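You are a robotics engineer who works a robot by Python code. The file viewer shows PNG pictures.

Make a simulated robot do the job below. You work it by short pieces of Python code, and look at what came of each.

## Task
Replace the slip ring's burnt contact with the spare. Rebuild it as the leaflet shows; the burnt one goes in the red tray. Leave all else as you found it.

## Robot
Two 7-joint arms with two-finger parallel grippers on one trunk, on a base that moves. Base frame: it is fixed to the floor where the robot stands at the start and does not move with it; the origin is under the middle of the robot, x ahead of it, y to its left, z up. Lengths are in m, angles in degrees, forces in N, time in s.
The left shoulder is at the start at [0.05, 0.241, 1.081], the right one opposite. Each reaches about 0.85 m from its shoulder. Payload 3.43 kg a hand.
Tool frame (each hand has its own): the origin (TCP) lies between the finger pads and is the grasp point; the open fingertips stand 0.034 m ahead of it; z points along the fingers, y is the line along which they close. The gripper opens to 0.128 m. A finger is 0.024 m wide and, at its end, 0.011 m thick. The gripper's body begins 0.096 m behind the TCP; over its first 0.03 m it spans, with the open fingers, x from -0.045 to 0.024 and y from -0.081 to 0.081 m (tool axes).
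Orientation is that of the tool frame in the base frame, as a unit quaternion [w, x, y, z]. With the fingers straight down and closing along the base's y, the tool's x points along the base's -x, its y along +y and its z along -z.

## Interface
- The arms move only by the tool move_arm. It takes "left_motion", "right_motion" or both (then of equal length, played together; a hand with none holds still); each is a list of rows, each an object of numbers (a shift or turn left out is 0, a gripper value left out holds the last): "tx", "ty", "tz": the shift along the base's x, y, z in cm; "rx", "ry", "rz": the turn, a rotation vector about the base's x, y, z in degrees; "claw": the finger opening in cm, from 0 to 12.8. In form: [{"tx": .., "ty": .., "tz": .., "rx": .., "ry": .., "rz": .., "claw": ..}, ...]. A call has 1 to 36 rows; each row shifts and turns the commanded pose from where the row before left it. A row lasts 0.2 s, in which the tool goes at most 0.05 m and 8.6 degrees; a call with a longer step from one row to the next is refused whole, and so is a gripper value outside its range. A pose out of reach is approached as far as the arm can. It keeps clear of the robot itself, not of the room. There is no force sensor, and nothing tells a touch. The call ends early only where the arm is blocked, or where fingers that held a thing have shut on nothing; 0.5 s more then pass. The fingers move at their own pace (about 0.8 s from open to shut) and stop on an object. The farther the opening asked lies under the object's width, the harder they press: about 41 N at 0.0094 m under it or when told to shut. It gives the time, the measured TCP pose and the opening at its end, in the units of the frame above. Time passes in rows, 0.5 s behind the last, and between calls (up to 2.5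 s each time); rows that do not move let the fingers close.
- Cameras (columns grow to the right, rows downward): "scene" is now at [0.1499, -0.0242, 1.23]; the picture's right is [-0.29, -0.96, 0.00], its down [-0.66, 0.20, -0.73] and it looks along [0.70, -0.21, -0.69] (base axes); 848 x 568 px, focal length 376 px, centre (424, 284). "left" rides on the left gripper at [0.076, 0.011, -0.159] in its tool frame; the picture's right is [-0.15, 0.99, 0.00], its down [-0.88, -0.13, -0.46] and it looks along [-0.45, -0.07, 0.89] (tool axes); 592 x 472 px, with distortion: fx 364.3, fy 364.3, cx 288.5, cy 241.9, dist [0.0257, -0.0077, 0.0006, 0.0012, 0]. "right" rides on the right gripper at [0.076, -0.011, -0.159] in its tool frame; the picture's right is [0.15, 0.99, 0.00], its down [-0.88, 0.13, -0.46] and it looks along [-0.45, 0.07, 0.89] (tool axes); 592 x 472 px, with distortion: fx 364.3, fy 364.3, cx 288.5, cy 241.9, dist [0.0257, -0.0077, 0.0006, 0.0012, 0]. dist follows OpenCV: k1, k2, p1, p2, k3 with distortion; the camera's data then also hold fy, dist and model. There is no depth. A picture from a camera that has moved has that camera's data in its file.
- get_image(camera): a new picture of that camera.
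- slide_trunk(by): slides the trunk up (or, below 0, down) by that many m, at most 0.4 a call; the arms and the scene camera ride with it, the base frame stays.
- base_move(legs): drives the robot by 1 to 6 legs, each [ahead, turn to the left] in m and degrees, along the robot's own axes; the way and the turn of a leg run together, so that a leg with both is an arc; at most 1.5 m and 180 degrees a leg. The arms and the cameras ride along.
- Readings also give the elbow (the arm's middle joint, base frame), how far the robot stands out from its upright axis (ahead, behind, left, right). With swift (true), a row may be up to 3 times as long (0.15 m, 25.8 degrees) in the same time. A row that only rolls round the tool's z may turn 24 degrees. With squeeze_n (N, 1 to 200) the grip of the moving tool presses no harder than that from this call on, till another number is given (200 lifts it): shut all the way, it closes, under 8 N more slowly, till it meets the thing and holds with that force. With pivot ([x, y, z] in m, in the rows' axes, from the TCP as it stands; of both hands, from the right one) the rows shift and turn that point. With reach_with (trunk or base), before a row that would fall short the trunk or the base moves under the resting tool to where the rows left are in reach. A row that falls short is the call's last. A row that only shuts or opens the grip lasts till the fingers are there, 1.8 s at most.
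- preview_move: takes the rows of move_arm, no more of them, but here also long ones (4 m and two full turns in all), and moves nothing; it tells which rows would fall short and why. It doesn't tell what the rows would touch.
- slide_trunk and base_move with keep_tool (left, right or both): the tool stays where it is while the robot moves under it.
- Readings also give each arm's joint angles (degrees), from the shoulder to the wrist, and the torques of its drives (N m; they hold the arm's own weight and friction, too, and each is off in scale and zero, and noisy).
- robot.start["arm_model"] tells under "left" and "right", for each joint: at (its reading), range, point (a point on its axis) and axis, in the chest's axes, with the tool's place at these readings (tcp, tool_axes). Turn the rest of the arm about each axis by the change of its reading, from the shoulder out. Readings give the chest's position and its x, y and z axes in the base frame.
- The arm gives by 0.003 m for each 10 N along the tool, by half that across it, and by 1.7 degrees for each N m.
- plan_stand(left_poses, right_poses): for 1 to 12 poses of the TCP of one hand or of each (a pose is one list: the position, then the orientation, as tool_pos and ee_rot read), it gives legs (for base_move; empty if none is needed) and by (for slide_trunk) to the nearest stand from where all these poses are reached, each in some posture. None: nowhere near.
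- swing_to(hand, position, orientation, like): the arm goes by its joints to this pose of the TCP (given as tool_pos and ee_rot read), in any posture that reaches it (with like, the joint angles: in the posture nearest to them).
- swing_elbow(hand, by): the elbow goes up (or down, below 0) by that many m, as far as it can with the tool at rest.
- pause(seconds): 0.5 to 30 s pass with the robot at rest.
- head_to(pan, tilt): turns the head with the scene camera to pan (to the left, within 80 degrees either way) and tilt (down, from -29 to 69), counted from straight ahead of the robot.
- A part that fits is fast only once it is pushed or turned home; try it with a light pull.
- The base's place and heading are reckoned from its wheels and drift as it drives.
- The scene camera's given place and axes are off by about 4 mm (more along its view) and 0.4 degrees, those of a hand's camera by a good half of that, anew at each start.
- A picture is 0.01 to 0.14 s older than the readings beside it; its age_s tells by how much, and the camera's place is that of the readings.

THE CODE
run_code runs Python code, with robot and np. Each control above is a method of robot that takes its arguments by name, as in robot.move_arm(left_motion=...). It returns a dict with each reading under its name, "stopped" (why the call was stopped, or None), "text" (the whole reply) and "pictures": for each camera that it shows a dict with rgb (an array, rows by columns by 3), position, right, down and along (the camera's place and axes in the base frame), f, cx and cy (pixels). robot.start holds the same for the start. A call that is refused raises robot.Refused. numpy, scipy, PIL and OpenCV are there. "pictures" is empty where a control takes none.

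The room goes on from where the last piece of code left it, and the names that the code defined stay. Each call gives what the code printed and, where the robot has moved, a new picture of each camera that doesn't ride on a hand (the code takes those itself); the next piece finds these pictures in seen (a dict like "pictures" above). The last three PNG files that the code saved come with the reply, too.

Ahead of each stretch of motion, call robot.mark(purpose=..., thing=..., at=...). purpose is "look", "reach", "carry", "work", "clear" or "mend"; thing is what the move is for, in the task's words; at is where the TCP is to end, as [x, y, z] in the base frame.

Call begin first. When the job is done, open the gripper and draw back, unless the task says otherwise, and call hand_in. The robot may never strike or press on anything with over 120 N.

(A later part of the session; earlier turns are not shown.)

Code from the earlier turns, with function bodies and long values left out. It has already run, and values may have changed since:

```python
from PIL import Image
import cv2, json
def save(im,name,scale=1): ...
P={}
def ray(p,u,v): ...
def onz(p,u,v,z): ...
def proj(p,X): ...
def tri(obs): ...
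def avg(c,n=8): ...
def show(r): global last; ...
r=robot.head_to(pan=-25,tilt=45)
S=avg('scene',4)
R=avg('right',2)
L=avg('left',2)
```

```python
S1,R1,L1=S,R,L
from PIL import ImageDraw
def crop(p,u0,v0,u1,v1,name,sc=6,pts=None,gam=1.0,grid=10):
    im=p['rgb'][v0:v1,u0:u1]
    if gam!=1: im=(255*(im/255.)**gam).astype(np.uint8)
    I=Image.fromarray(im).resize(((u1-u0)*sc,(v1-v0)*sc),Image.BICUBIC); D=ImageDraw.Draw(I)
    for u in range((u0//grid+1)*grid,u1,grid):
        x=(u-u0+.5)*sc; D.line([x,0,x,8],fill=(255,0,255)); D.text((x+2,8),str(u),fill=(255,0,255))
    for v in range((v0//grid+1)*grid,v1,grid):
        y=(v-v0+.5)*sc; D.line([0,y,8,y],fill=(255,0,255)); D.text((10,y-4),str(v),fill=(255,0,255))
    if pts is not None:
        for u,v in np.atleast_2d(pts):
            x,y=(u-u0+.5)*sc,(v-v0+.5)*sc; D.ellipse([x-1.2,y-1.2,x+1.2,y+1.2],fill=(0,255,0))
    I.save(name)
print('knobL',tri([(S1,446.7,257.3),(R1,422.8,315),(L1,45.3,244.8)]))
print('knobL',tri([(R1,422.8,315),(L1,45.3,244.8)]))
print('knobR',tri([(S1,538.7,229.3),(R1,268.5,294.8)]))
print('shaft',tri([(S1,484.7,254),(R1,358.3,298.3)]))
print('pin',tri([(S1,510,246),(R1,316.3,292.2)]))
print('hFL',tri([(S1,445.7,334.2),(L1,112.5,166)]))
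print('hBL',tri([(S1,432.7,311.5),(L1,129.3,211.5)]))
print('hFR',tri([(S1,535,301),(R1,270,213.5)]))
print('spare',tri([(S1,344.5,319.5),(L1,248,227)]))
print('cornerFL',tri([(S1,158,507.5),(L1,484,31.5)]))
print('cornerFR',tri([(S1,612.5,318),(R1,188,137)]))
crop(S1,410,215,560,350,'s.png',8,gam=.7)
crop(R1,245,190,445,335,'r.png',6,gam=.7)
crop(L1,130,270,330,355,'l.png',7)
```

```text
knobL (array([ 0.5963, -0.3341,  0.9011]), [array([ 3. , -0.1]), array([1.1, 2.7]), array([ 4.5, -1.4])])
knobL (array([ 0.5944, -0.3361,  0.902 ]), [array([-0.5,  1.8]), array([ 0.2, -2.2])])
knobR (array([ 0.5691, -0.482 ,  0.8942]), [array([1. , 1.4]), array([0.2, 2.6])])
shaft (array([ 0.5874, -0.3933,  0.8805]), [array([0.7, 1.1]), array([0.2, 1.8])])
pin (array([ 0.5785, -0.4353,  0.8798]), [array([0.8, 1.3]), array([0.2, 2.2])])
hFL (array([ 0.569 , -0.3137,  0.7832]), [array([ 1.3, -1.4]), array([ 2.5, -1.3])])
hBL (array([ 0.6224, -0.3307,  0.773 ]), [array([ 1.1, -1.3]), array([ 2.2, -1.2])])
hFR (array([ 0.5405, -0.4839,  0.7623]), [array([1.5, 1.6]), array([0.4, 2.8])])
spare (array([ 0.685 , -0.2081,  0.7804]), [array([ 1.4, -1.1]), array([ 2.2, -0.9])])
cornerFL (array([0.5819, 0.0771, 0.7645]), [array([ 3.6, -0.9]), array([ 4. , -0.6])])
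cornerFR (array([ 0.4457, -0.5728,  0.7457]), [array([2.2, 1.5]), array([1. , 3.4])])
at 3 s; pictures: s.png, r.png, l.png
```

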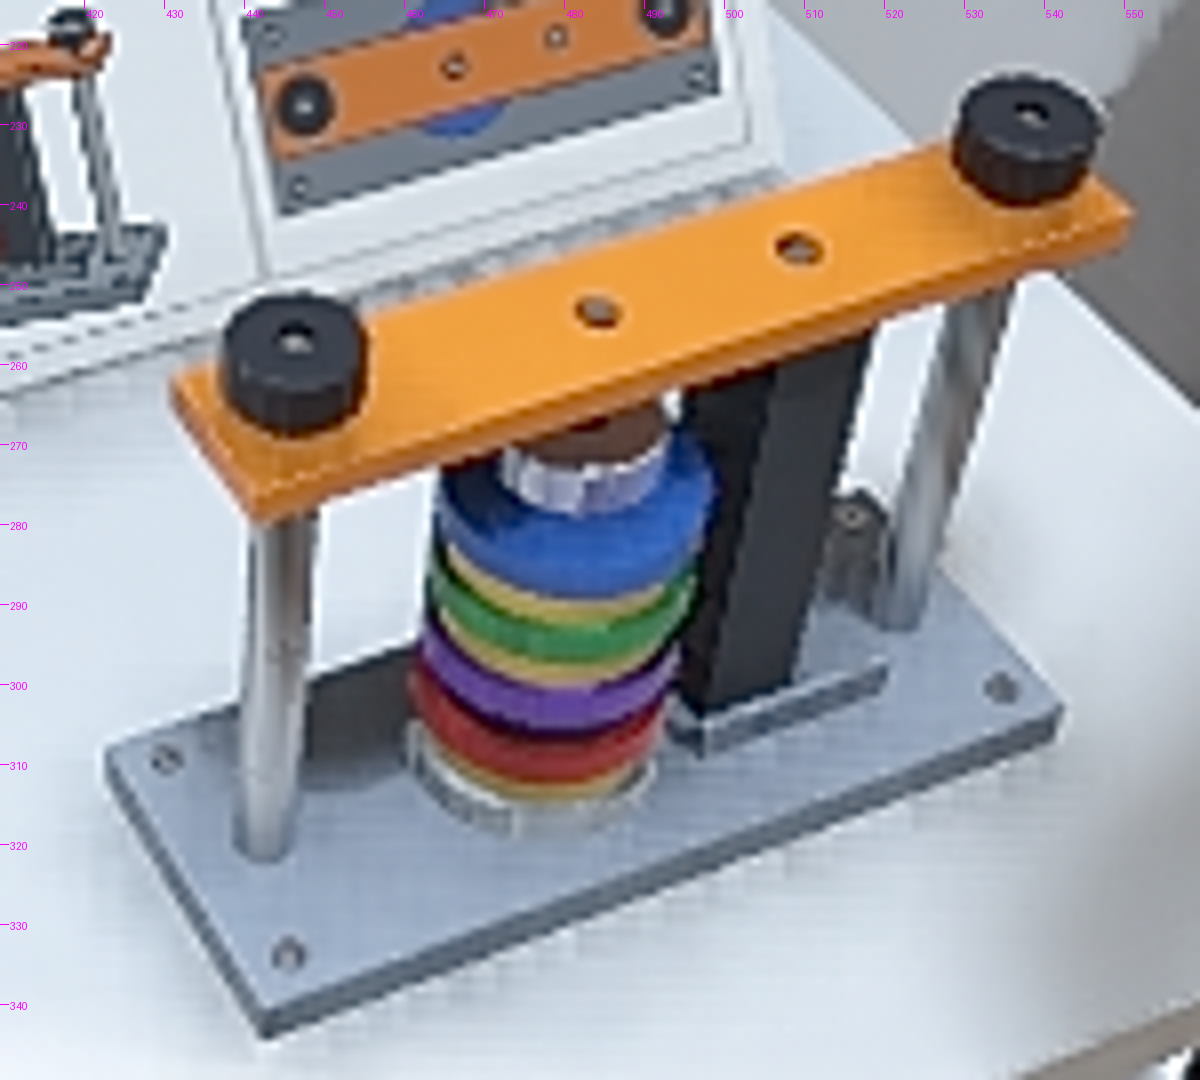

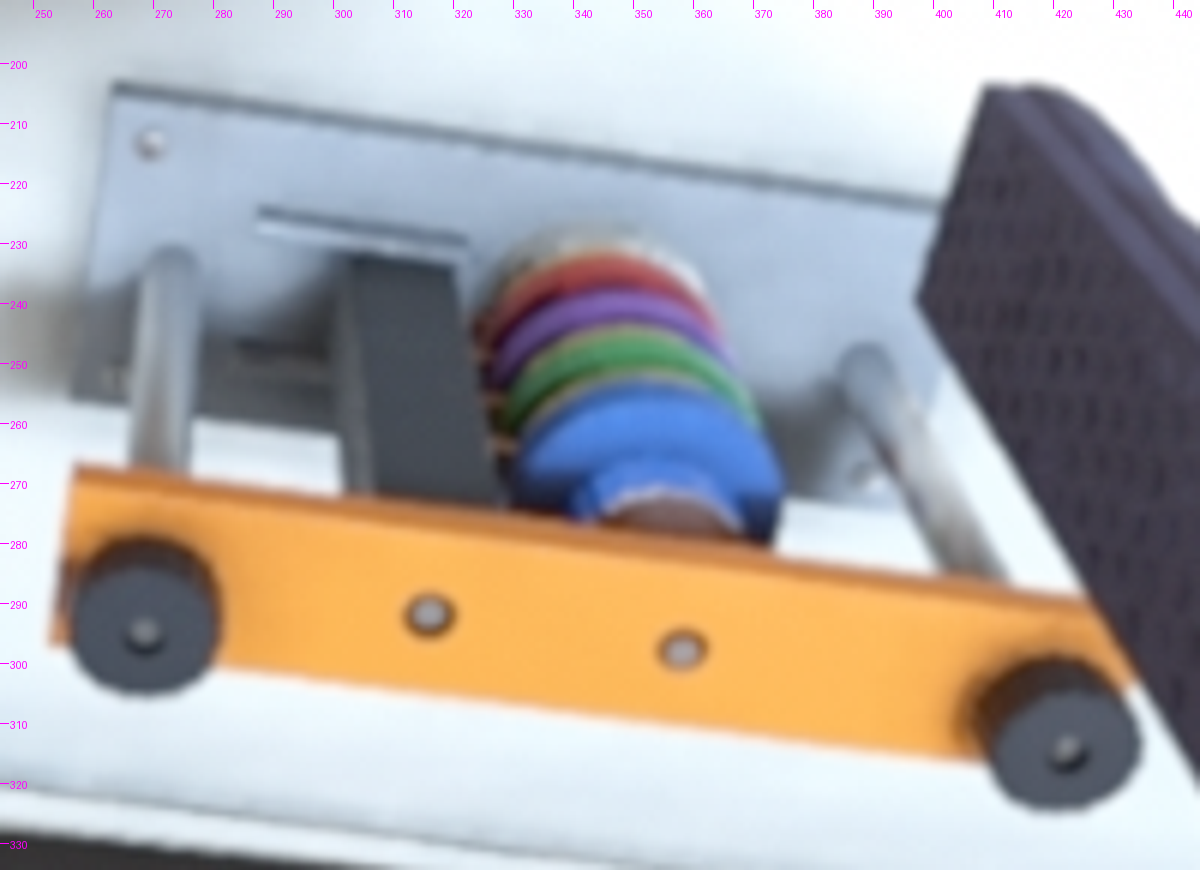

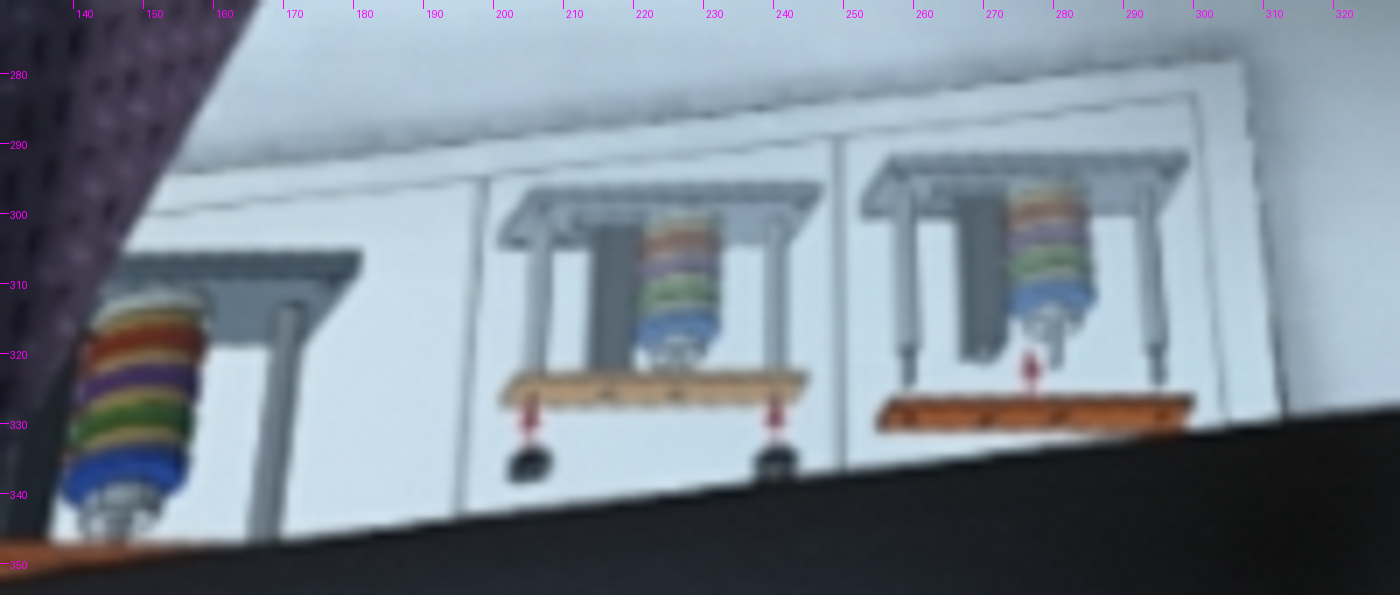

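```python
from scipy.spatial.transform import Rotation as Rot
TH=np.radians(-12.0)
A=np.array([np.cos(TH),np.sin(TH),0]);B=np.array([-np.sin(TH),np.cos(TH),0]);Z=np.array([0,0,1.])
def W(a,b,z): return a*A+b*B+z*Z
def T(X): X=np.array(X); return np.array([X@A,X@B,X@Z]).T
def Rq(q): return Rot.from_quat([q[1],q[2],q[3],q[0]])
RD=Rot.from_matrix(np.diag([-1.,1,-1]))
def yawof(r):
    M=(Rq(r['right_ee_rot'])*RD.inv()).as_matrix(); return np.degrees(np.arctan2(M[1,0],M[0,0]))
def row(d,rz=0,claw=None):
    o=dict(tx=float(d[0]*100),ty=float(d[1]*100),tz=float(d[2]*100),rz=float(rz))
    if claw is not None:o['claw']=float(claw)
    return o
def ease(n,k=2):
    w=np.array([min(1,(i+1)/(k+1),(n-i)/(k+1)) for i in range(n)]); return np.cumsum(w)/w.sum()
def line(d,rz=0,n=None,claw=None,v=0.04,k=1):
    d=np.array(d,float)
    if n is None:
        n=1
        while True:
            m=np.diff(np.r_[0,ease(n,k)]).max()
            if m*np.linalg.norm(d)<=v and m*abs(rz)<=8.5: break
            n+=1
    s=np.diff(np.r_[0,ease(n,k)])
    return [row(d*x,rz*x,claw) for x in s]
VIEWS=[]
def snap(n=4,c='right'):
    ims=[]
    for i in range(n):
        r=robot.get_image(camera=c); p=r['pictures'][c]; ims.append(p['rgb'].astype(float))
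    p=dict(p); p['rgb']=np.clip(np.mean(ims,0)+.5,0,255).astype(np.uint8); p['r']={k:v for k,v in r.items() if k not in('pictures',)}; p['last']={k:v for k,v in last.items() if k!='pictures'}
    if c=='right': VIEWS.append(p)
    return p
R1=snap(); print(R1['r']); print(repr(R1['position'].tolist()),R1['right'].tolist())
cur=np.array(last['right_tool_pos'])
tgt=np.array([0.567,-0.481,0.965])
rr=line(tgt-cur,-90.3); ll=line([-0.026,0.356,0],0,n=len(rr))
print(len(rr)); print(robot.preview_move(right_motion=rr,left_motion=ll)['text'])
```

```text
{'stopped': None, 'text': 'taken', 'taken': ''}
[0.3637, -0.4509, 1.1819] [0.0587, 0.9983, 0.0001]
12
every row is in reach
at 3 s; pictures: scene
```

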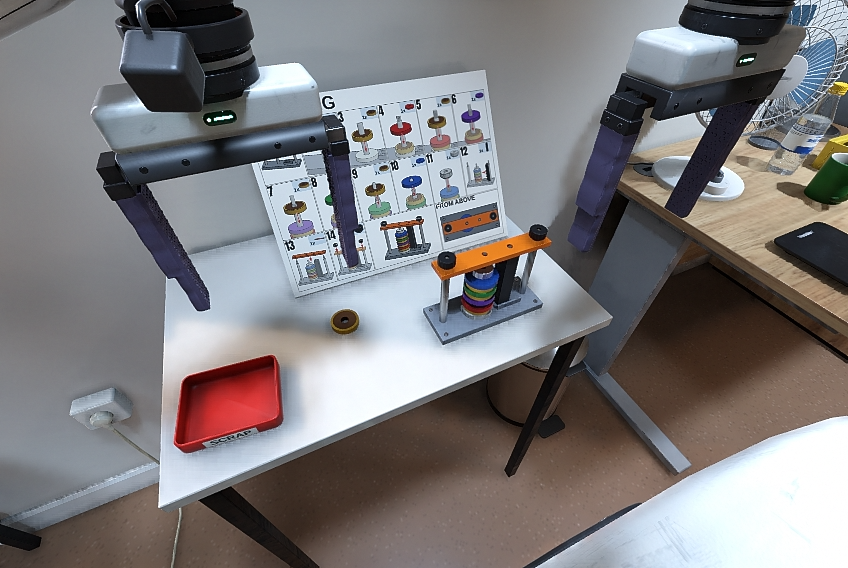

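```python
CMD=dict(p=np.array(last['right_tool_pos']),yaw=yawof(last)); print(CMD)
def run(rows,left=None,quiet=False,**kw):
    global last
    a=dict(right_motion=rows,**kw)
    if left is not None: a['left_motion']=left
    r=robot.move_arm(**a); last=r
    for o in rows:
        CMD['p']=CMD['p']+np.array([o.get('tx',0),o.get('ty',0),o.get('tz',0)])/100; CMD['yaw']+=o.get('rz',0)
    e=np.array(r['right_tool_pos'])-CMD['p']
    M=Rq(r['right_ee_rot']).as_matrix()
    print('stop',r['stopped'],'t',r['time_s'],'T',T(r['right_tool_pos']),'err_mm',np.round(T(e)*1000,1),'yaw %.1f/%.1f'%(yawof(r),CMD['yaw']),'tilt',np.round(np.degrees(T(M[:,2])[:2]),2),'w',r['right_gripper_width'])
    if not quiet: print('   q',r['right_joint angles'],'tau',r['right_joint torques'],'chest',r['chest position'])
    return r
tgt=np.array([0.567,-0.481,0.98])
robot.mark(purpose='reach',thing='right knob',at=[0.567,-0.481,0.92])
rr=line(tgt-CMD['p'],-102-CMD['yaw'],claw=6.0); ll=line([-0.026,0.356,0],0,n=len(rr))
r=run(rr,ll); print(r['pictures'].keys())
R2=snap(); S=snap(4,'scene')
save(R2['rgb'],'r.png',2)
crop(S,225,60,520,305,'s.png',5)
```

```text
{'p': array([ 0.4403, -0.4551,  1.0222]), 'yaw': np.float64(-11.820140652917939)}
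stop None t 5.9 T [ 0.655  -0.3514  0.9804] err_mm [0.4 1.2 0.4] yaw -102.1/-102.0 tilt [-0.27  0.22] w 0.0604
   q [111.6, 59.9, -95.4, 88.4, -79.2, 103.8, -60.3] tau [11.98, -1.96, 5.99, -0.87, -0.13, -0.11, -0.03] chest [0.1806, -0.0183, 1.08]
dict_keys([])
at 6 s; pictures: scene, r.png, s.png
```

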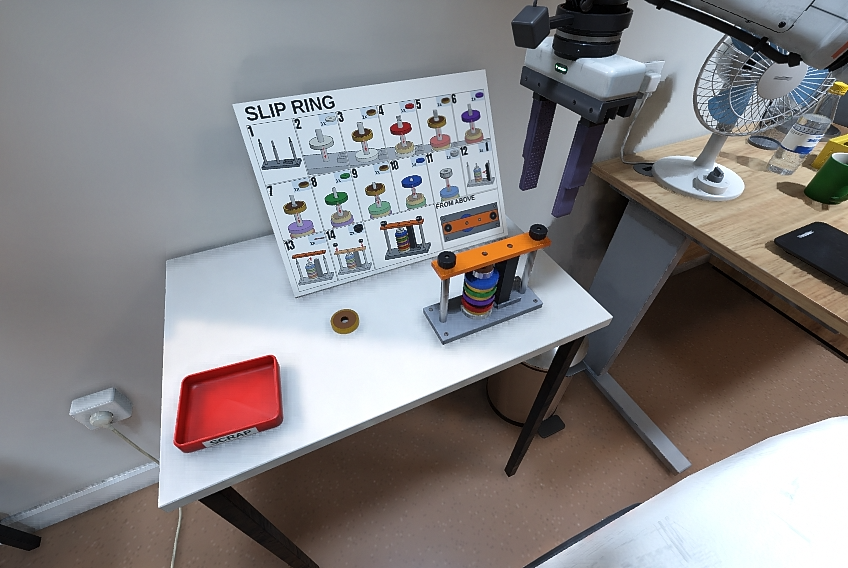

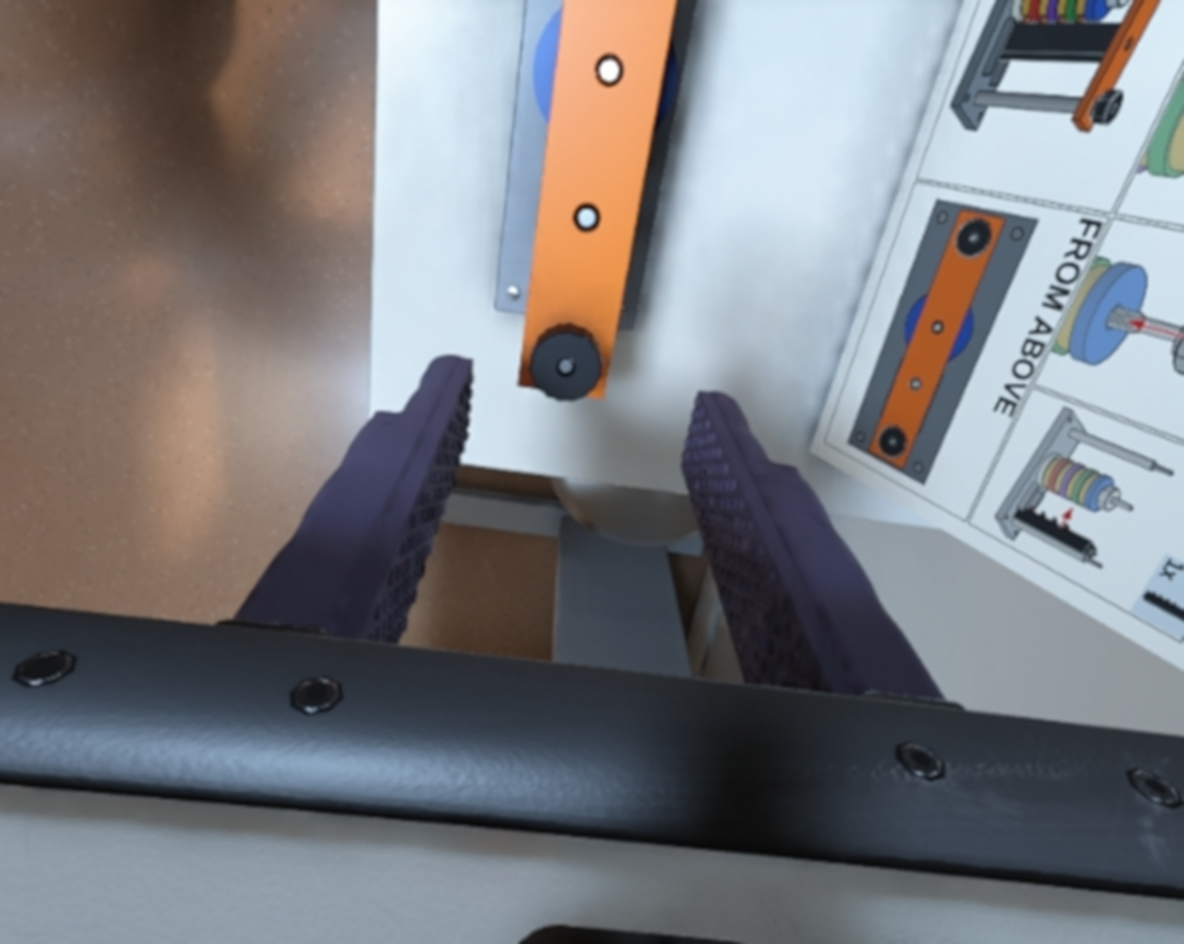

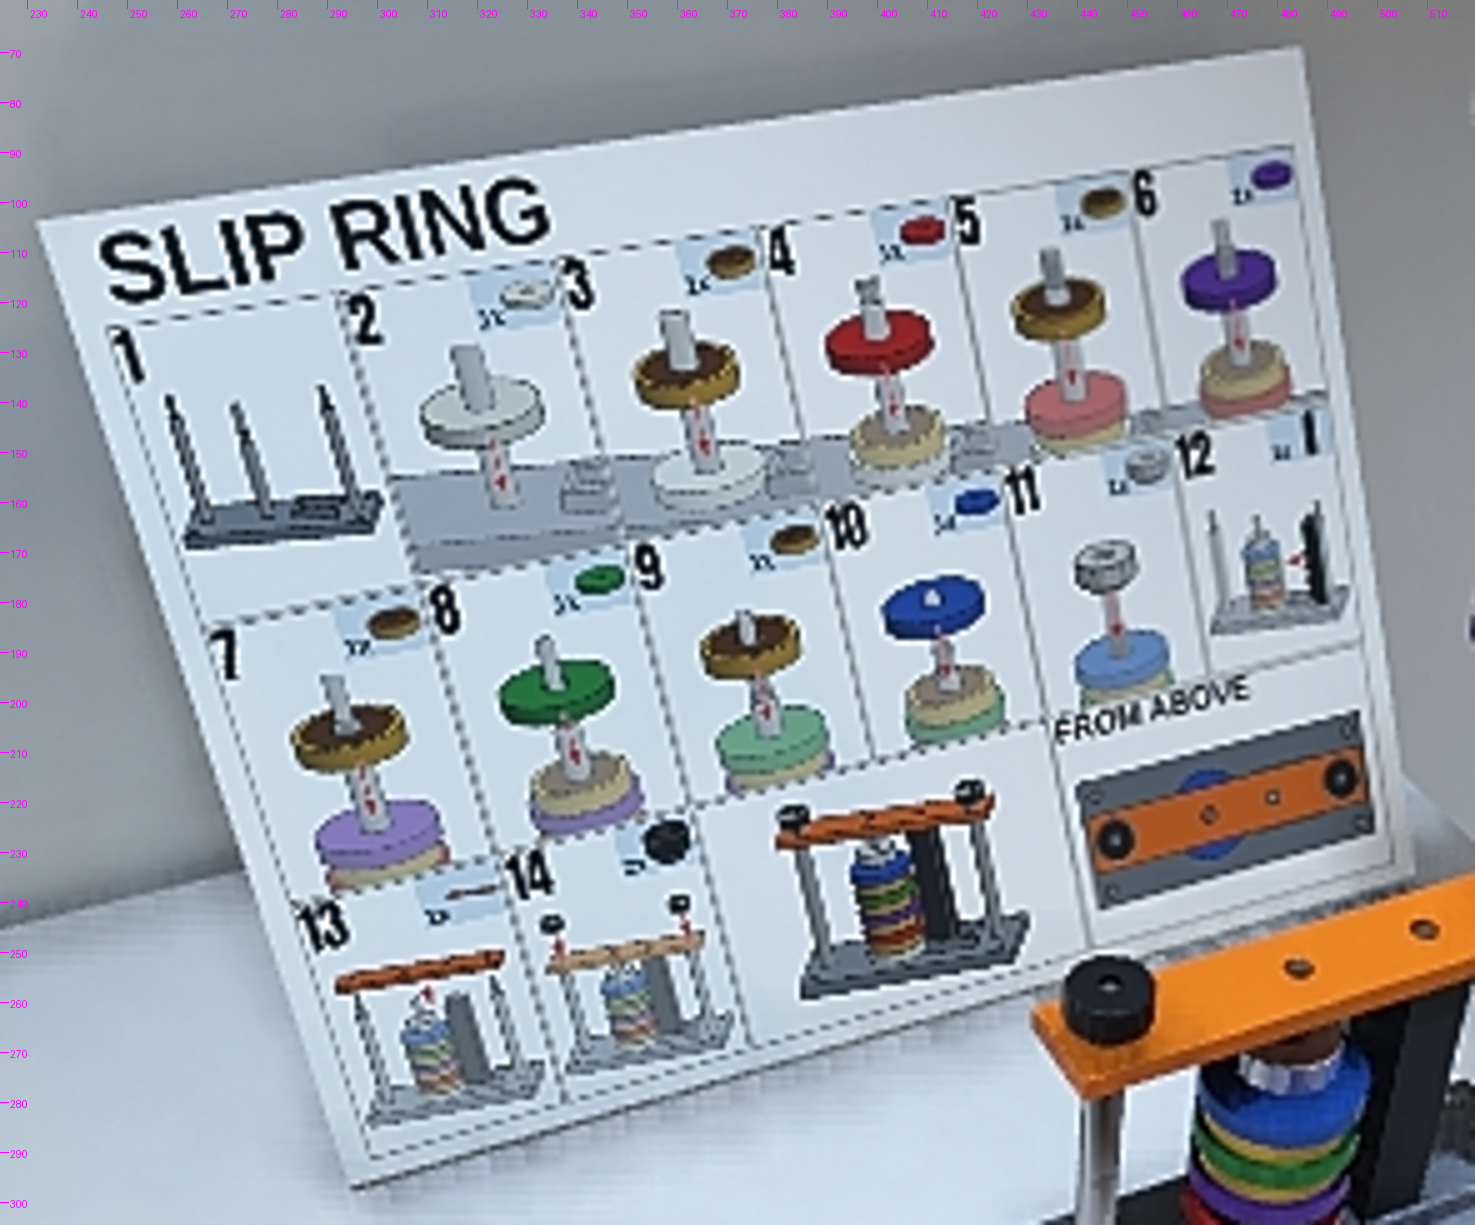

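```python
S2=S
crop(R2,480,100,592,320,'a.png',6)
crop(R2,235,15,345,215,'b.png',6,gam=.7)
def blob(p,u,v,rad,mode='notorange'):
    im=p['rgb'].astype(float)
    for it in range(4):
        u0,v0=int(round(u)),int(round(v)); k=int(rad+2)
        sub=im[v0-k:v0+k+1,u0-k:u0+k+1]; vv,uu=np.mgrid[v0-k:v0+k+1,u0-k:u0+k+1]
        d=np.hypot(uu-u,vv-v)
        if mode=='notorange': f=-(sub[...,0]-sub[...,2])
        elif mode=='bright': f=sub.mean(-1)
        elif mode=='blue': f=sub[...,2]
        else: f=-sub.mean(-1)
        bg=np.median(f[(d>rad-1)&(d<rad+.5)]); w=np.clip(f-bg,0,None)*(d<rad); w=np.clip(w-.25*w.max(),0,.5*w.max())
        u,v=(w*uu).sum()/w.sum(),(w*vv).sum()/w.sum()
    return u,v
o={}
o['shaft']=[(R1,*blob(R1,358,298,7)),(R2,*blob(R2,304,35,10))]
o['pin']=[(R1,*blob(R1,316,292,7)),(R2,*blob(R2,293,108,10))]
o['kR']=[(R1,*blob(R1,268.5,294.5,3.2,'bright')),(R2,*blob(R2,282.5,182.5,4,'bright'))]
o['hFR']=[(R1,269.5,213.3),(R2,256.7,145.5)]
for k,v in o.items():
    X,e=tri(v); print(k,T(X),e,[x[1:] for x in v])
```

```text
shaft [ 0.6513 -0.2651  0.8844] [array([-0.4,  0.1]), array([-0.2, -0.8])] [(np.float64(358.2710970464135), np.float64(298.0319971870605)), (np.float64(304.2725285401992), np.float64(34.384260383774595))]
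pin [ 0.6508 -0.3078  0.8845] [array([-0.6,  0.2]), array([-0.3, -0.9])] [(np.float64(316.14940402794906), np.float64(292.1046033703247)), (np.float64(292.93021628053475), np.float64(108.4274981918294))]
kR [ 0.6505 -0.3544  0.899 ] [array([-0.6,  0.3]), array([-0.3, -0.9])] [(np.float64(268.6055861193399), np.float64(294.502750740584)), (np.float64(282.49532265049805), np.float64(182.39722823733217))]
hFR [ 0.6229 -0.3625  0.7683] [array([ 0.1, -0. ]), array([0. , 0.1])] [(269.5, 213.3), (256.7, 145.5)]
at 6 s; pictures: a.png, b.png
```

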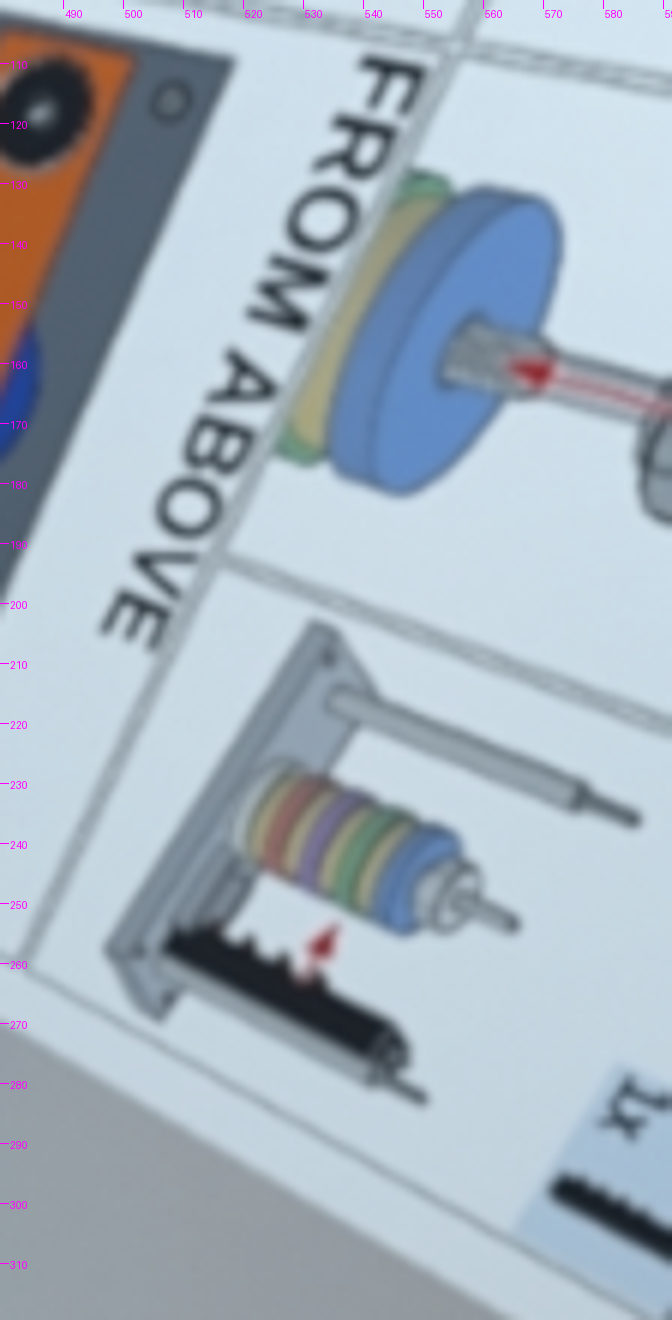

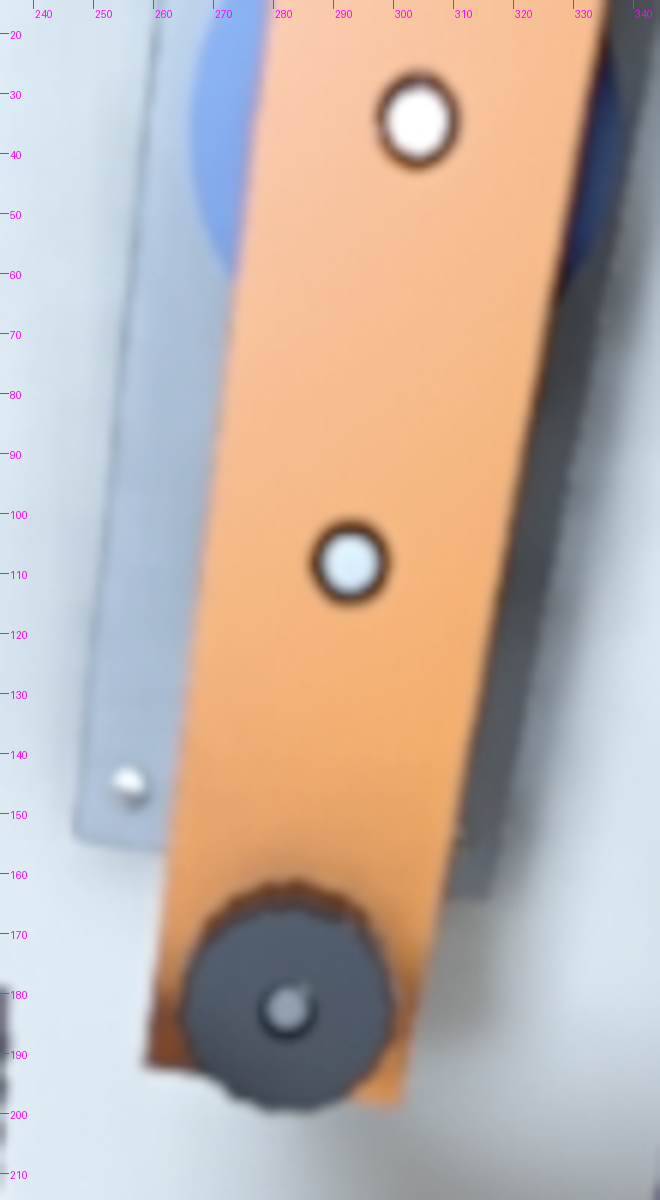

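```python
def toolpose(p):
    l=p['last']; return np.array(l['right_tool_pos']),Rq(l['right_ee_rot']).as_matrix()
for p in [R1,R2]:
    t,M=toolpose(p); print(M.T@(p['position']-t),M.T@p['right'],M.T@p['down'],M.T@p['along'])
t,M=toolpose(R2); w=0.0604/2
pts=[t+M@np.array([x,y,z]) for x in(-.012,.012) for y in(-w,w) for z in(.034,.02,0,-.02)]+[t+M@np.array([.012,y,.034]) for y in(-w-.011,w+.011)]
crop(R2,185,160,405,290,'a.png',6,proj(R2,np.array(pts)),gam=.6)
t,M=toolpose(R1); w=0.1279/2
pts=[t+M@np.array([x,y,z]) for x in(-.012,.012) for y in(-w,w) for z in(.034,.02,0,-.02)]+[t+M@np.array([.012,y,.034]) for y in(-w-.011,w+.011)]
crop(R1,100,150,480,310,'b.png',4,proj(R1,np.array(pts)),gam=.6)
```

```text
[ 0.0758 -0.0116 -0.1597] [ 0.147   0.9892 -0.0001] [-0.8809  0.1309 -0.4549] [-0.4499  0.067   0.8906]
[ 0.0743 -0.0108 -0.1599] [0.145  0.9894 0.0011] [-0.8793  0.1294 -0.4583] [-0.4537  0.0654  0.8887]
at 6 s; pictures: a.png, b.png
```

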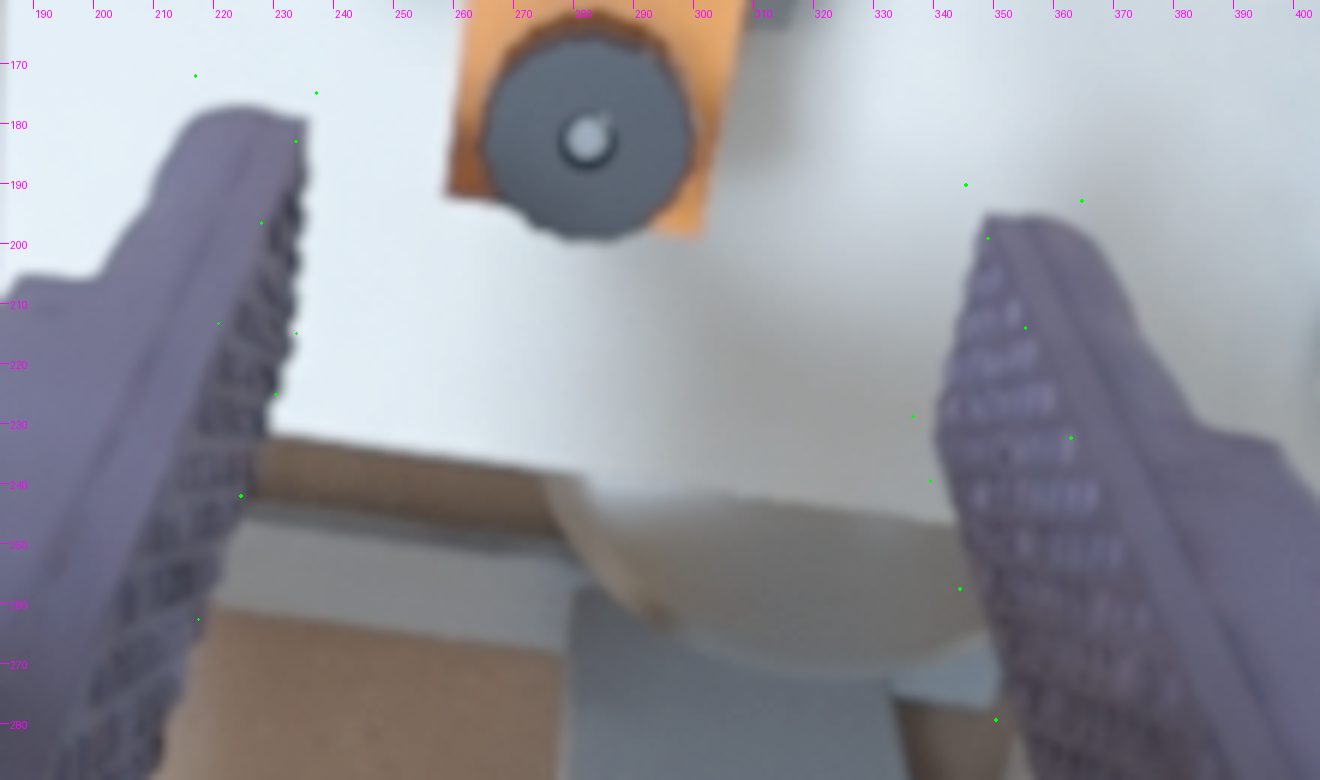

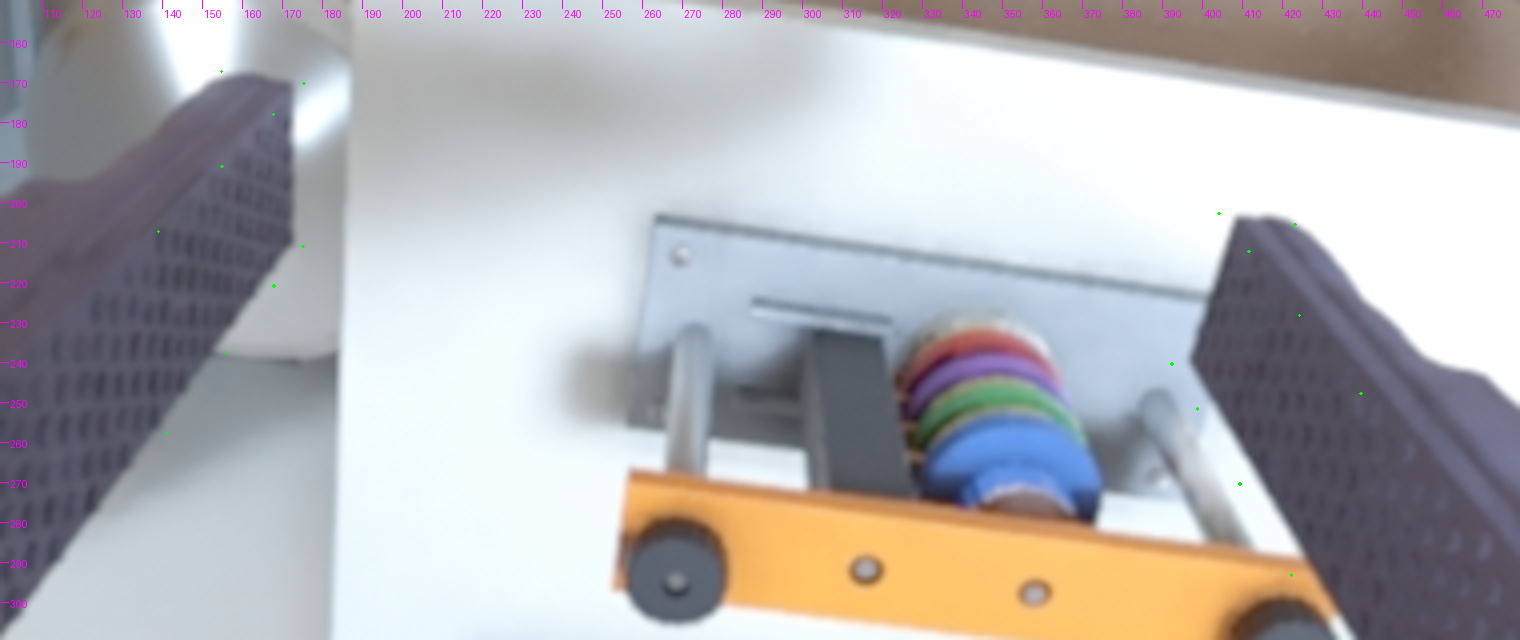

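```python
def goto(a,b,z,yaw=None,claw=None,n=None,v=0.04,k=1,**kw):
    return run(line(W(a,b,z)-CMD['p'],0 if yaw is None else yaw-CMD['yaw'],n=n,claw=claw,v=v,k=k),**kw)
R2['cmd']=(CMD['p'].copy(),CMD['yaw'])
_snap=snap
def snap(n=4,c='right'):
    p=_snap(n,c); p['cmd']=(CMD['p'].copy(),CMD['yaw']); return p
goto(0.6505,-0.3545,0.958,-192,claw=5.0)
R3=snap()
goto(0.6505,-0.3545,0.940,-282,claw=4.4)
R4=snap()
save(R3['rgb'],'a.png',2);save(R4['rgb'],'b.png',2)
for p in [R3,R4]:
    t,M=toolpose(p); print(M.T@(p['position']-t),M.T@p['right'],M.T@p['down'],M.T@p['along'])
```

```text
stop None t 8.6 T [ 0.6523 -0.3542  0.9598] err_mm [1.8 0.3 1.8] yaw 168.2/-192.0 tilt [-0.24  0.09] w 0.0505
   q [113.1, 61.6, -100.7, 91.0, -78.7, 99.6, 29.5] tau [11.4, -2.0, 6.3, -0.9, -0.12, -0.19, 0.0] chest [0.1806, -0.0183, 1.0803]
stop None t 11.4 T [ 0.65   -0.3548  0.942 ] err_mm [-0.5 -0.3  2. ] yaw 77.8/-282.0 tilt [ 0.09 -0.07] w 0.0443
   q [113.2, 62.3, -103.6, 92.6, -79.1, 96.5, 120.1] tau [12.28, -2.79, 6.17, -1.49, -0.03, 0.01, -0.02] chest [0.1806, -0.0184, 1.08]
[ 0.0746 -0.0107 -0.1585] [ 0.1446  0.9895 -0.001 ] [-0.8814  0.1284 -0.4546] [-0.4497  0.0666  0.8907]
[ 0.0754 -0.0121 -0.1591] [0.1447 0.9894 0.0005] [-0.8801  0.129  -0.4568] [-0.4522  0.0657  0.8895]
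at 11 s; pictures: scene, a.png, b.png
```

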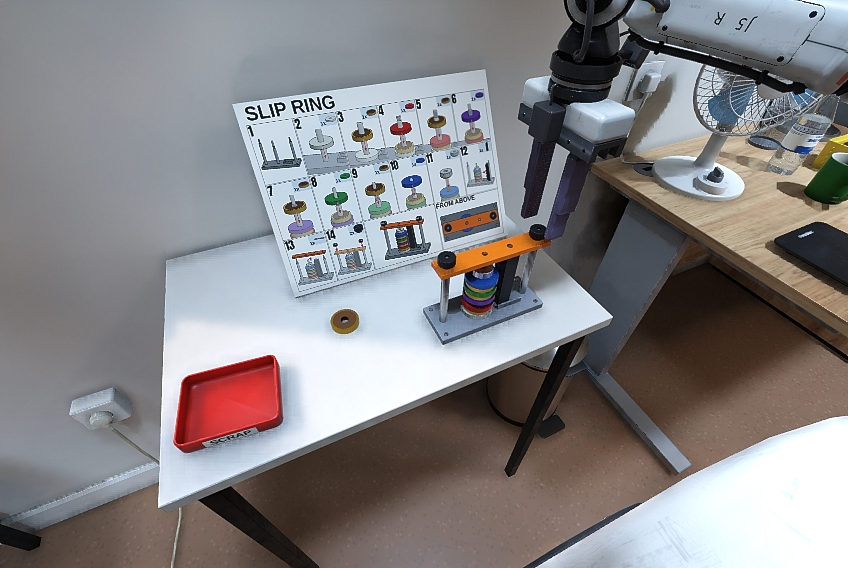

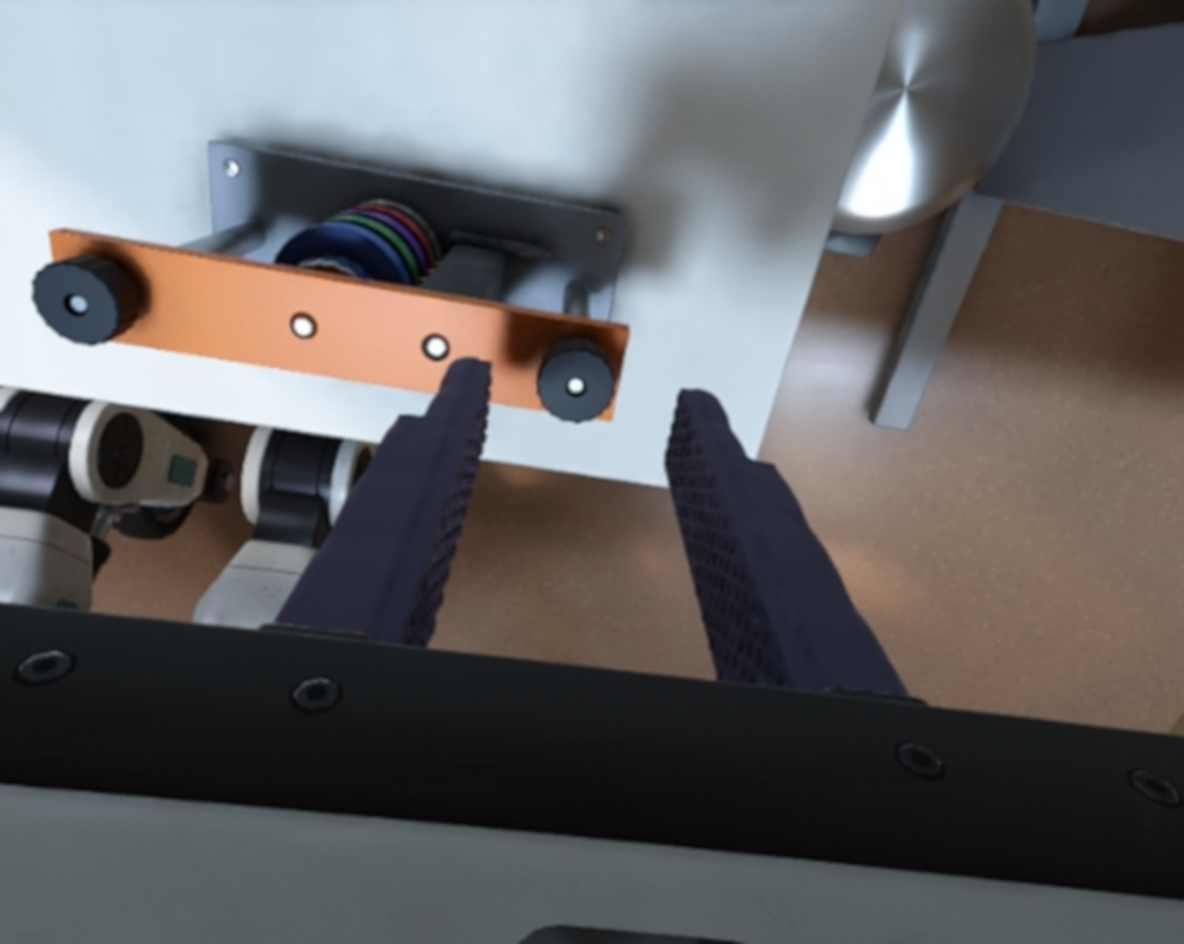

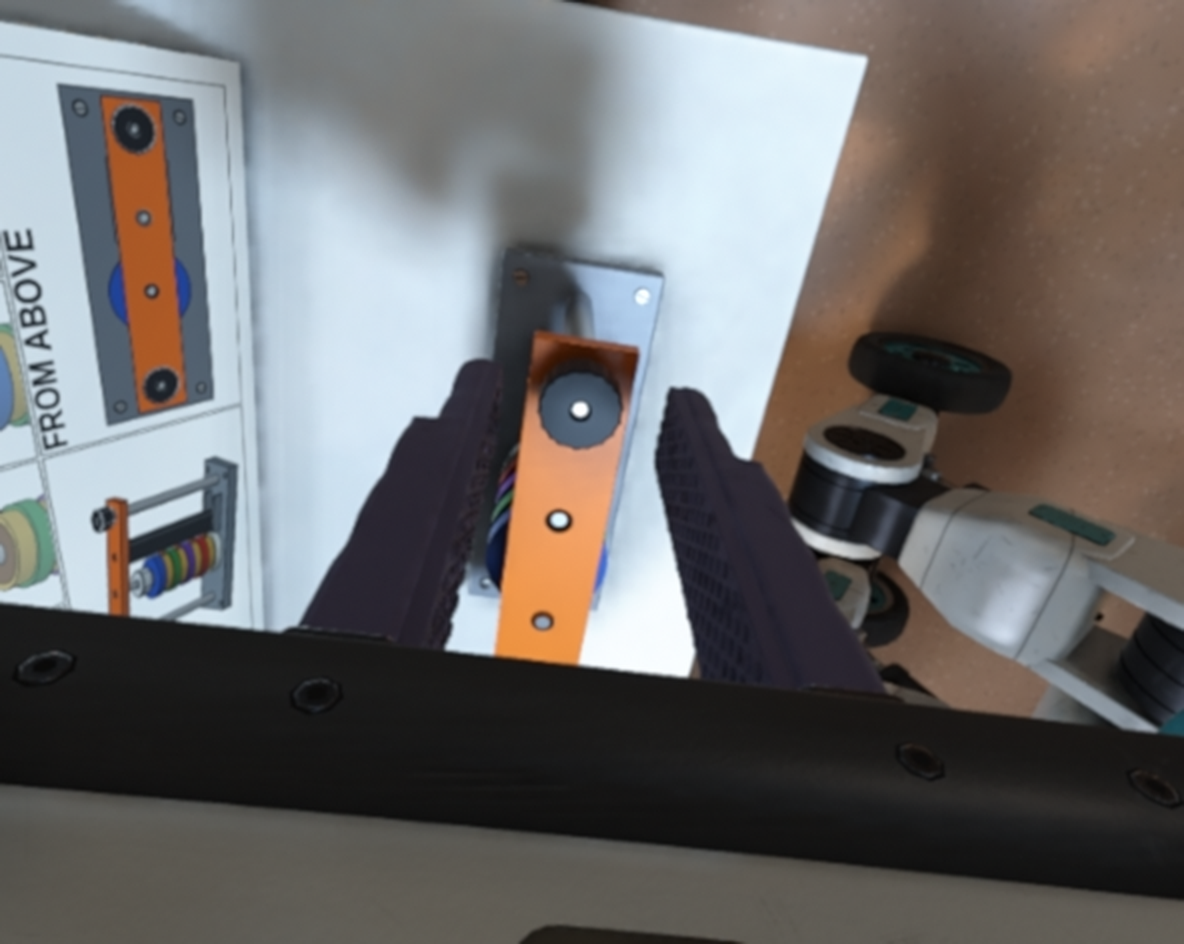

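```python
from scipy.optimize import least_squares
OB={}
def ob(p,name,u,v): OB.setdefault(id(p),(p,{}))[1][name]=(float(u),float(v))
ob(R1,'shaft',*blob(R1,358,298,3.5,'blue'));ob(R1,'pin',*blob(R1,316,292,3.5,'blue'));ob(R1,'kR',*blob(R1,268.5,294.5,3.2,'bright'));ob(R1,'kL',*blob(R1,422.3,314.3,3.2,'bright'));ob(R1,'hFR',269.5,213.3)
ob(R2,'shaft',*blob(R2,304,34.5,7,'blue'));ob(R2,'pin',*blob(R2,293,108,6.3,'blue'));ob(R2,'kR',*blob(R2,282.5,182.5,4.5,'bright'));ob(R2,'hFR',256.3,145.7)
ob(R3,'shaft',*blob(R3,151,162,6,'blue'));ob(R3,'pin',*blob(R3,217.5,173,6,'blue'));ob(R3,'kR',*blob(R3,287.5,192.3,5,'bright'));ob(R3,'kL',*blob(R3,38.5,151.3,5,'bright'));ob(R3,'hBL',115.7,83.3);ob(R3,'hBR',301.2,117.2)
ob(R4,'shaft',*blob(R4,271,310.5,5,'blue'));ob(R4,'pin',*blob(R4,279,259.5,5.5,'blue'));ob(R4,'kR',*blob(R4,289.7,204.3,5.5,'bright'));ob(R4,'hFR',320.7,147.7);ob(R4,'hBR',259.5,138);ob(R4,'hBL',242.5,291)
def montage(items,name,h=12,sc=8):
    ts=[]
    for p,(u,v) in items:
        M=np.array([[sc,0,(h-u)*sc],[0,sc,(h-v)*sc]],float)
        im=cv2.warpAffine(p['rgb'],M,(2*h*sc,2*h*sc),flags=cv2.INTER_CUBIC); im=(255*(im/255.)**.7).astype(np.uint8)
        cv2.circle(im,(h*sc,h*sc),2,(255,0,255),-1); ts.append(im)
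    while len(ts)%6: ts.append(ts[0]*0)
    Image.fromarray(np.vstack([np.hstack(ts[i:i+6]) for i in range(0,len(ts),6)])).save(name)
montage([(p,uv) for p,d in OB.values() for uv in d.values()],'a.png')
def camM(p):
    M=np.stack([p['right'],p['down'],p['along']],1); U,_,V=np.linalg.svd(M); return U@V
def setcam(p,c,M):
    q=dict(p); q['position']=c; q['right'],q['down'],q['along']=M.T; return q
# nominal mount
cs=[];Ms=[]
for p in [R1,R2,R3,R4]:
    t,M=toolpose(p); cs.append(M.T@(p['position']-t)); Ms.append(M.T@camM(p))
C0=np.array([0.0758,-0.0113,-0.1592]); M0=Rot.from_matrix(Ms).mean().as_matrix(); print(np.mean(cs,0),M0)
def tool_from_cam(p):
    Mt=camM(p)@M0.T; return p['position']-Mt@C0,Mt
for p in [R2,R3,R4]:
    t,M=tool_from_cam(p); print('fromcam',T(t-p['cmd'][0])*1000,np.degrees(T(M[:,2])[:2]),'read',T(toolpose(p)[0]-p['cmd'][0])*1000)
```

```text
[ 0.075  -0.0113 -0.1593] [[ 0.1454 -0.8804 -0.4514]
 [ 0.9894  0.1294  0.0662]
 [ 0.0002 -0.4562  0.8899]]
fromcam [ 0.7214 -0.6867  1.2523] [-0.3033  0.0687] read [0.3582 1.2007 0.4   ]
fromcam [ 0.8901 -0.4129  0.9649] [-0.1306  0.0415] read [1.8007 0.2804 1.8   ]
fromcam [0.3421 0.2226 1.9471] [ 0.1037 -0.0251] read [-0.526  -0.3164  2.    ]
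at 11 s; pictures: a.png
```

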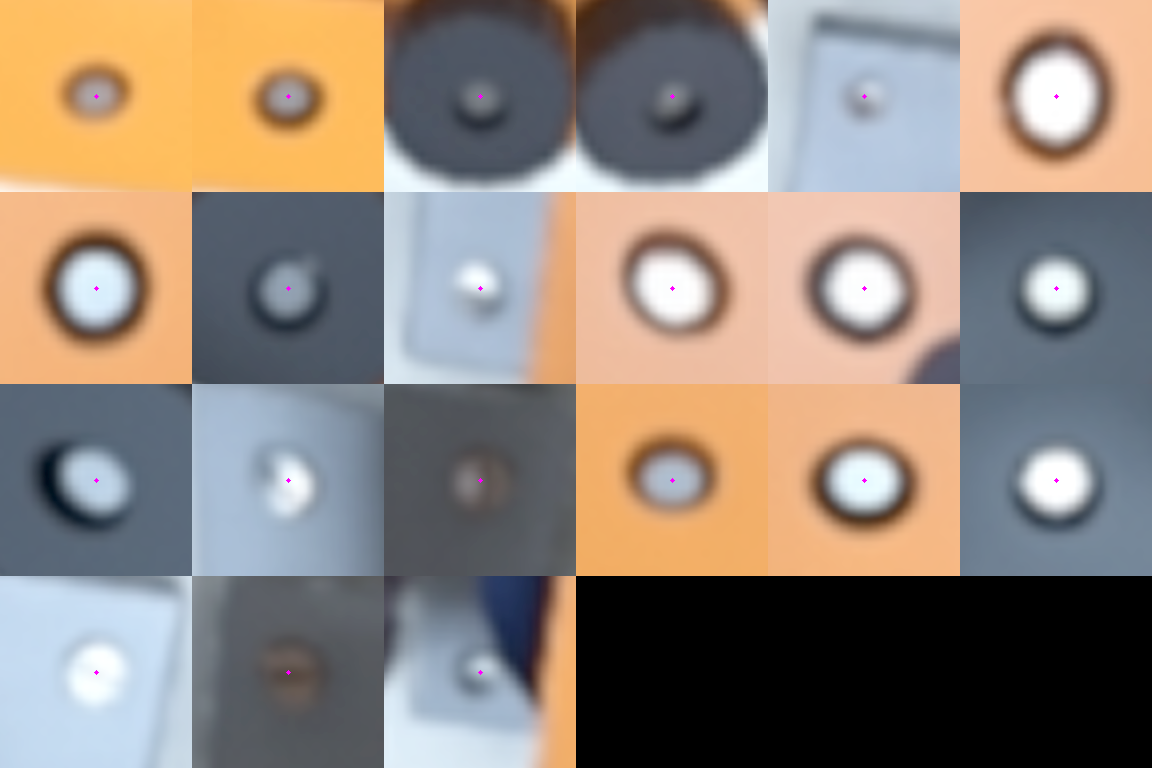

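```python
MOUNT=np.zeros(6); PTS={}
def corr(p,m=None,e=None):
    m=MOUNT if m is None else m
    M=camM(p); c=p['position']+M@m[:3]; M=M@Rot.from_rotvec(m[3:]).as_matrix()
    if e is not None: c=c+e[:3]; M=Rot.from_rotvec(e[3:]).as_matrix()@M
    return setcam(p,c,M)
def BA(sp=.0004,sr=.07,verbose=True):
    global MOUNT
    vs=list(OB.values()); names=sorted({n for p,d in vs for n in d if sum(n in dd for _,dd in vs)>1})
    X0=np.array([tri([(p,*d[n]) for p,d in vs if n in d])[0] for n in names])
    def f(x,pr=False):
        m=x[:6];E=x[6:6+6*len(vs)].reshape(-1,6);X=dict(zip(names,x[6+6*len(vs):].reshape(-1,3)))
        res=[m[:3]/.0025,m[3:]/np.radians(.25),E[:,:3].ravel()/sp,E[:,3:].ravel()/np.radians(sr)]
        for (p,d),e in zip(vs,E):
            q=corr(p,m,e); ns=[n for n in d if n in X]
            rr=np.atleast_2d(proj(q,np.array([X[n] for n in ns])))-np.array([d[n] for n in ns])
            res.append((rr/np.array([[.45 if n[0]=='h' else .2] for n in ns])).ravel())
            if pr: print(np.round(e[:3]*1000,2),np.round(np.degrees(e[3:]),2),'res',np.abs(rr).max().round(2)); p['e']=e
        return np.concatenate(res)
    s=least_squares(f,np.r_[np.zeros(6+6*len(vs)),X0.ravel()],x_scale=.001)
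    f(s.x,verbose); MOUNT=s.x[:6]; sd=np.sqrt(np.diag(np.linalg.inv(s.jac.T@s.jac)))
    print('cost',2*s.cost,'mount',MOUNT[:3]*1000,np.degrees(MOUNT[3:]),'sd',sd[:3]*1000,np.degrees(sd[3:6]))
    for n,X,d in zip(names,s.x[6+6*len(vs):].reshape(-1,3),sd[6+6*len(vs):].reshape(-1,3)): PTS[n]=X; print(n,T(X),np.round(d*1000,1))
BA()
def circ(c,r,n=36):
    t=np.linspace(0,2*np.pi,n,endpoint=False); return np.array(c)+r*(np.outer(np.cos(t),A)+np.outer(np.sin(t),B))
k=PTS['kL']; q=corr(R3,e=R3['e'])
crop(R3,5,100,125,190,'a.png',10,proj(q,np.vstack([circ(k+Z*.001,.012),circ([k[0],k[1],PTS['pin'][2]],.012)])),gam=.6)
```

```text
[ 0.32 -0.11  0.37] [ 0.01 -0.08 -0.02] res 0.37
[0.15 0.41 0.2 ] [ 0.03 -0.03 -0.05] res 0.41
[-0.45  0.07  0.13] [0.04 0.06 0.12] res 0.38
[-0.01 -0.37 -0.7 ] [-0.12  0.01 -0.05] res 0.42
cost 35.98451574925445 mount [-0.6992 -0.2395 -0.0792] [0.0378 0.1277 0.122 ] sd [0.5272 1.3583 2.2584] [0.1388 0.1167 0.188 ]
hBL [ 0.6805 -0.196   0.7668] [0.9 1.7 4.5]
hBR [ 0.6782 -0.3627  0.7691] [0.5 0.5 4.3]
hFR [ 0.623  -0.3618  0.7682] [0.4 0.4 3.8]
kL [ 0.6527 -0.2028  0.8968] [0.7 1.  3. ]
kR [ 0.6506 -0.354   0.8992] [0.3 0.3 3. ]
pin [ 0.6512 -0.3074  0.8839] [0.4 0.4 3. ]
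shaft [ 0.6518 -0.2647  0.8854] [0.5 0.6 3. ]
at 11 s; pictures: a.png
```

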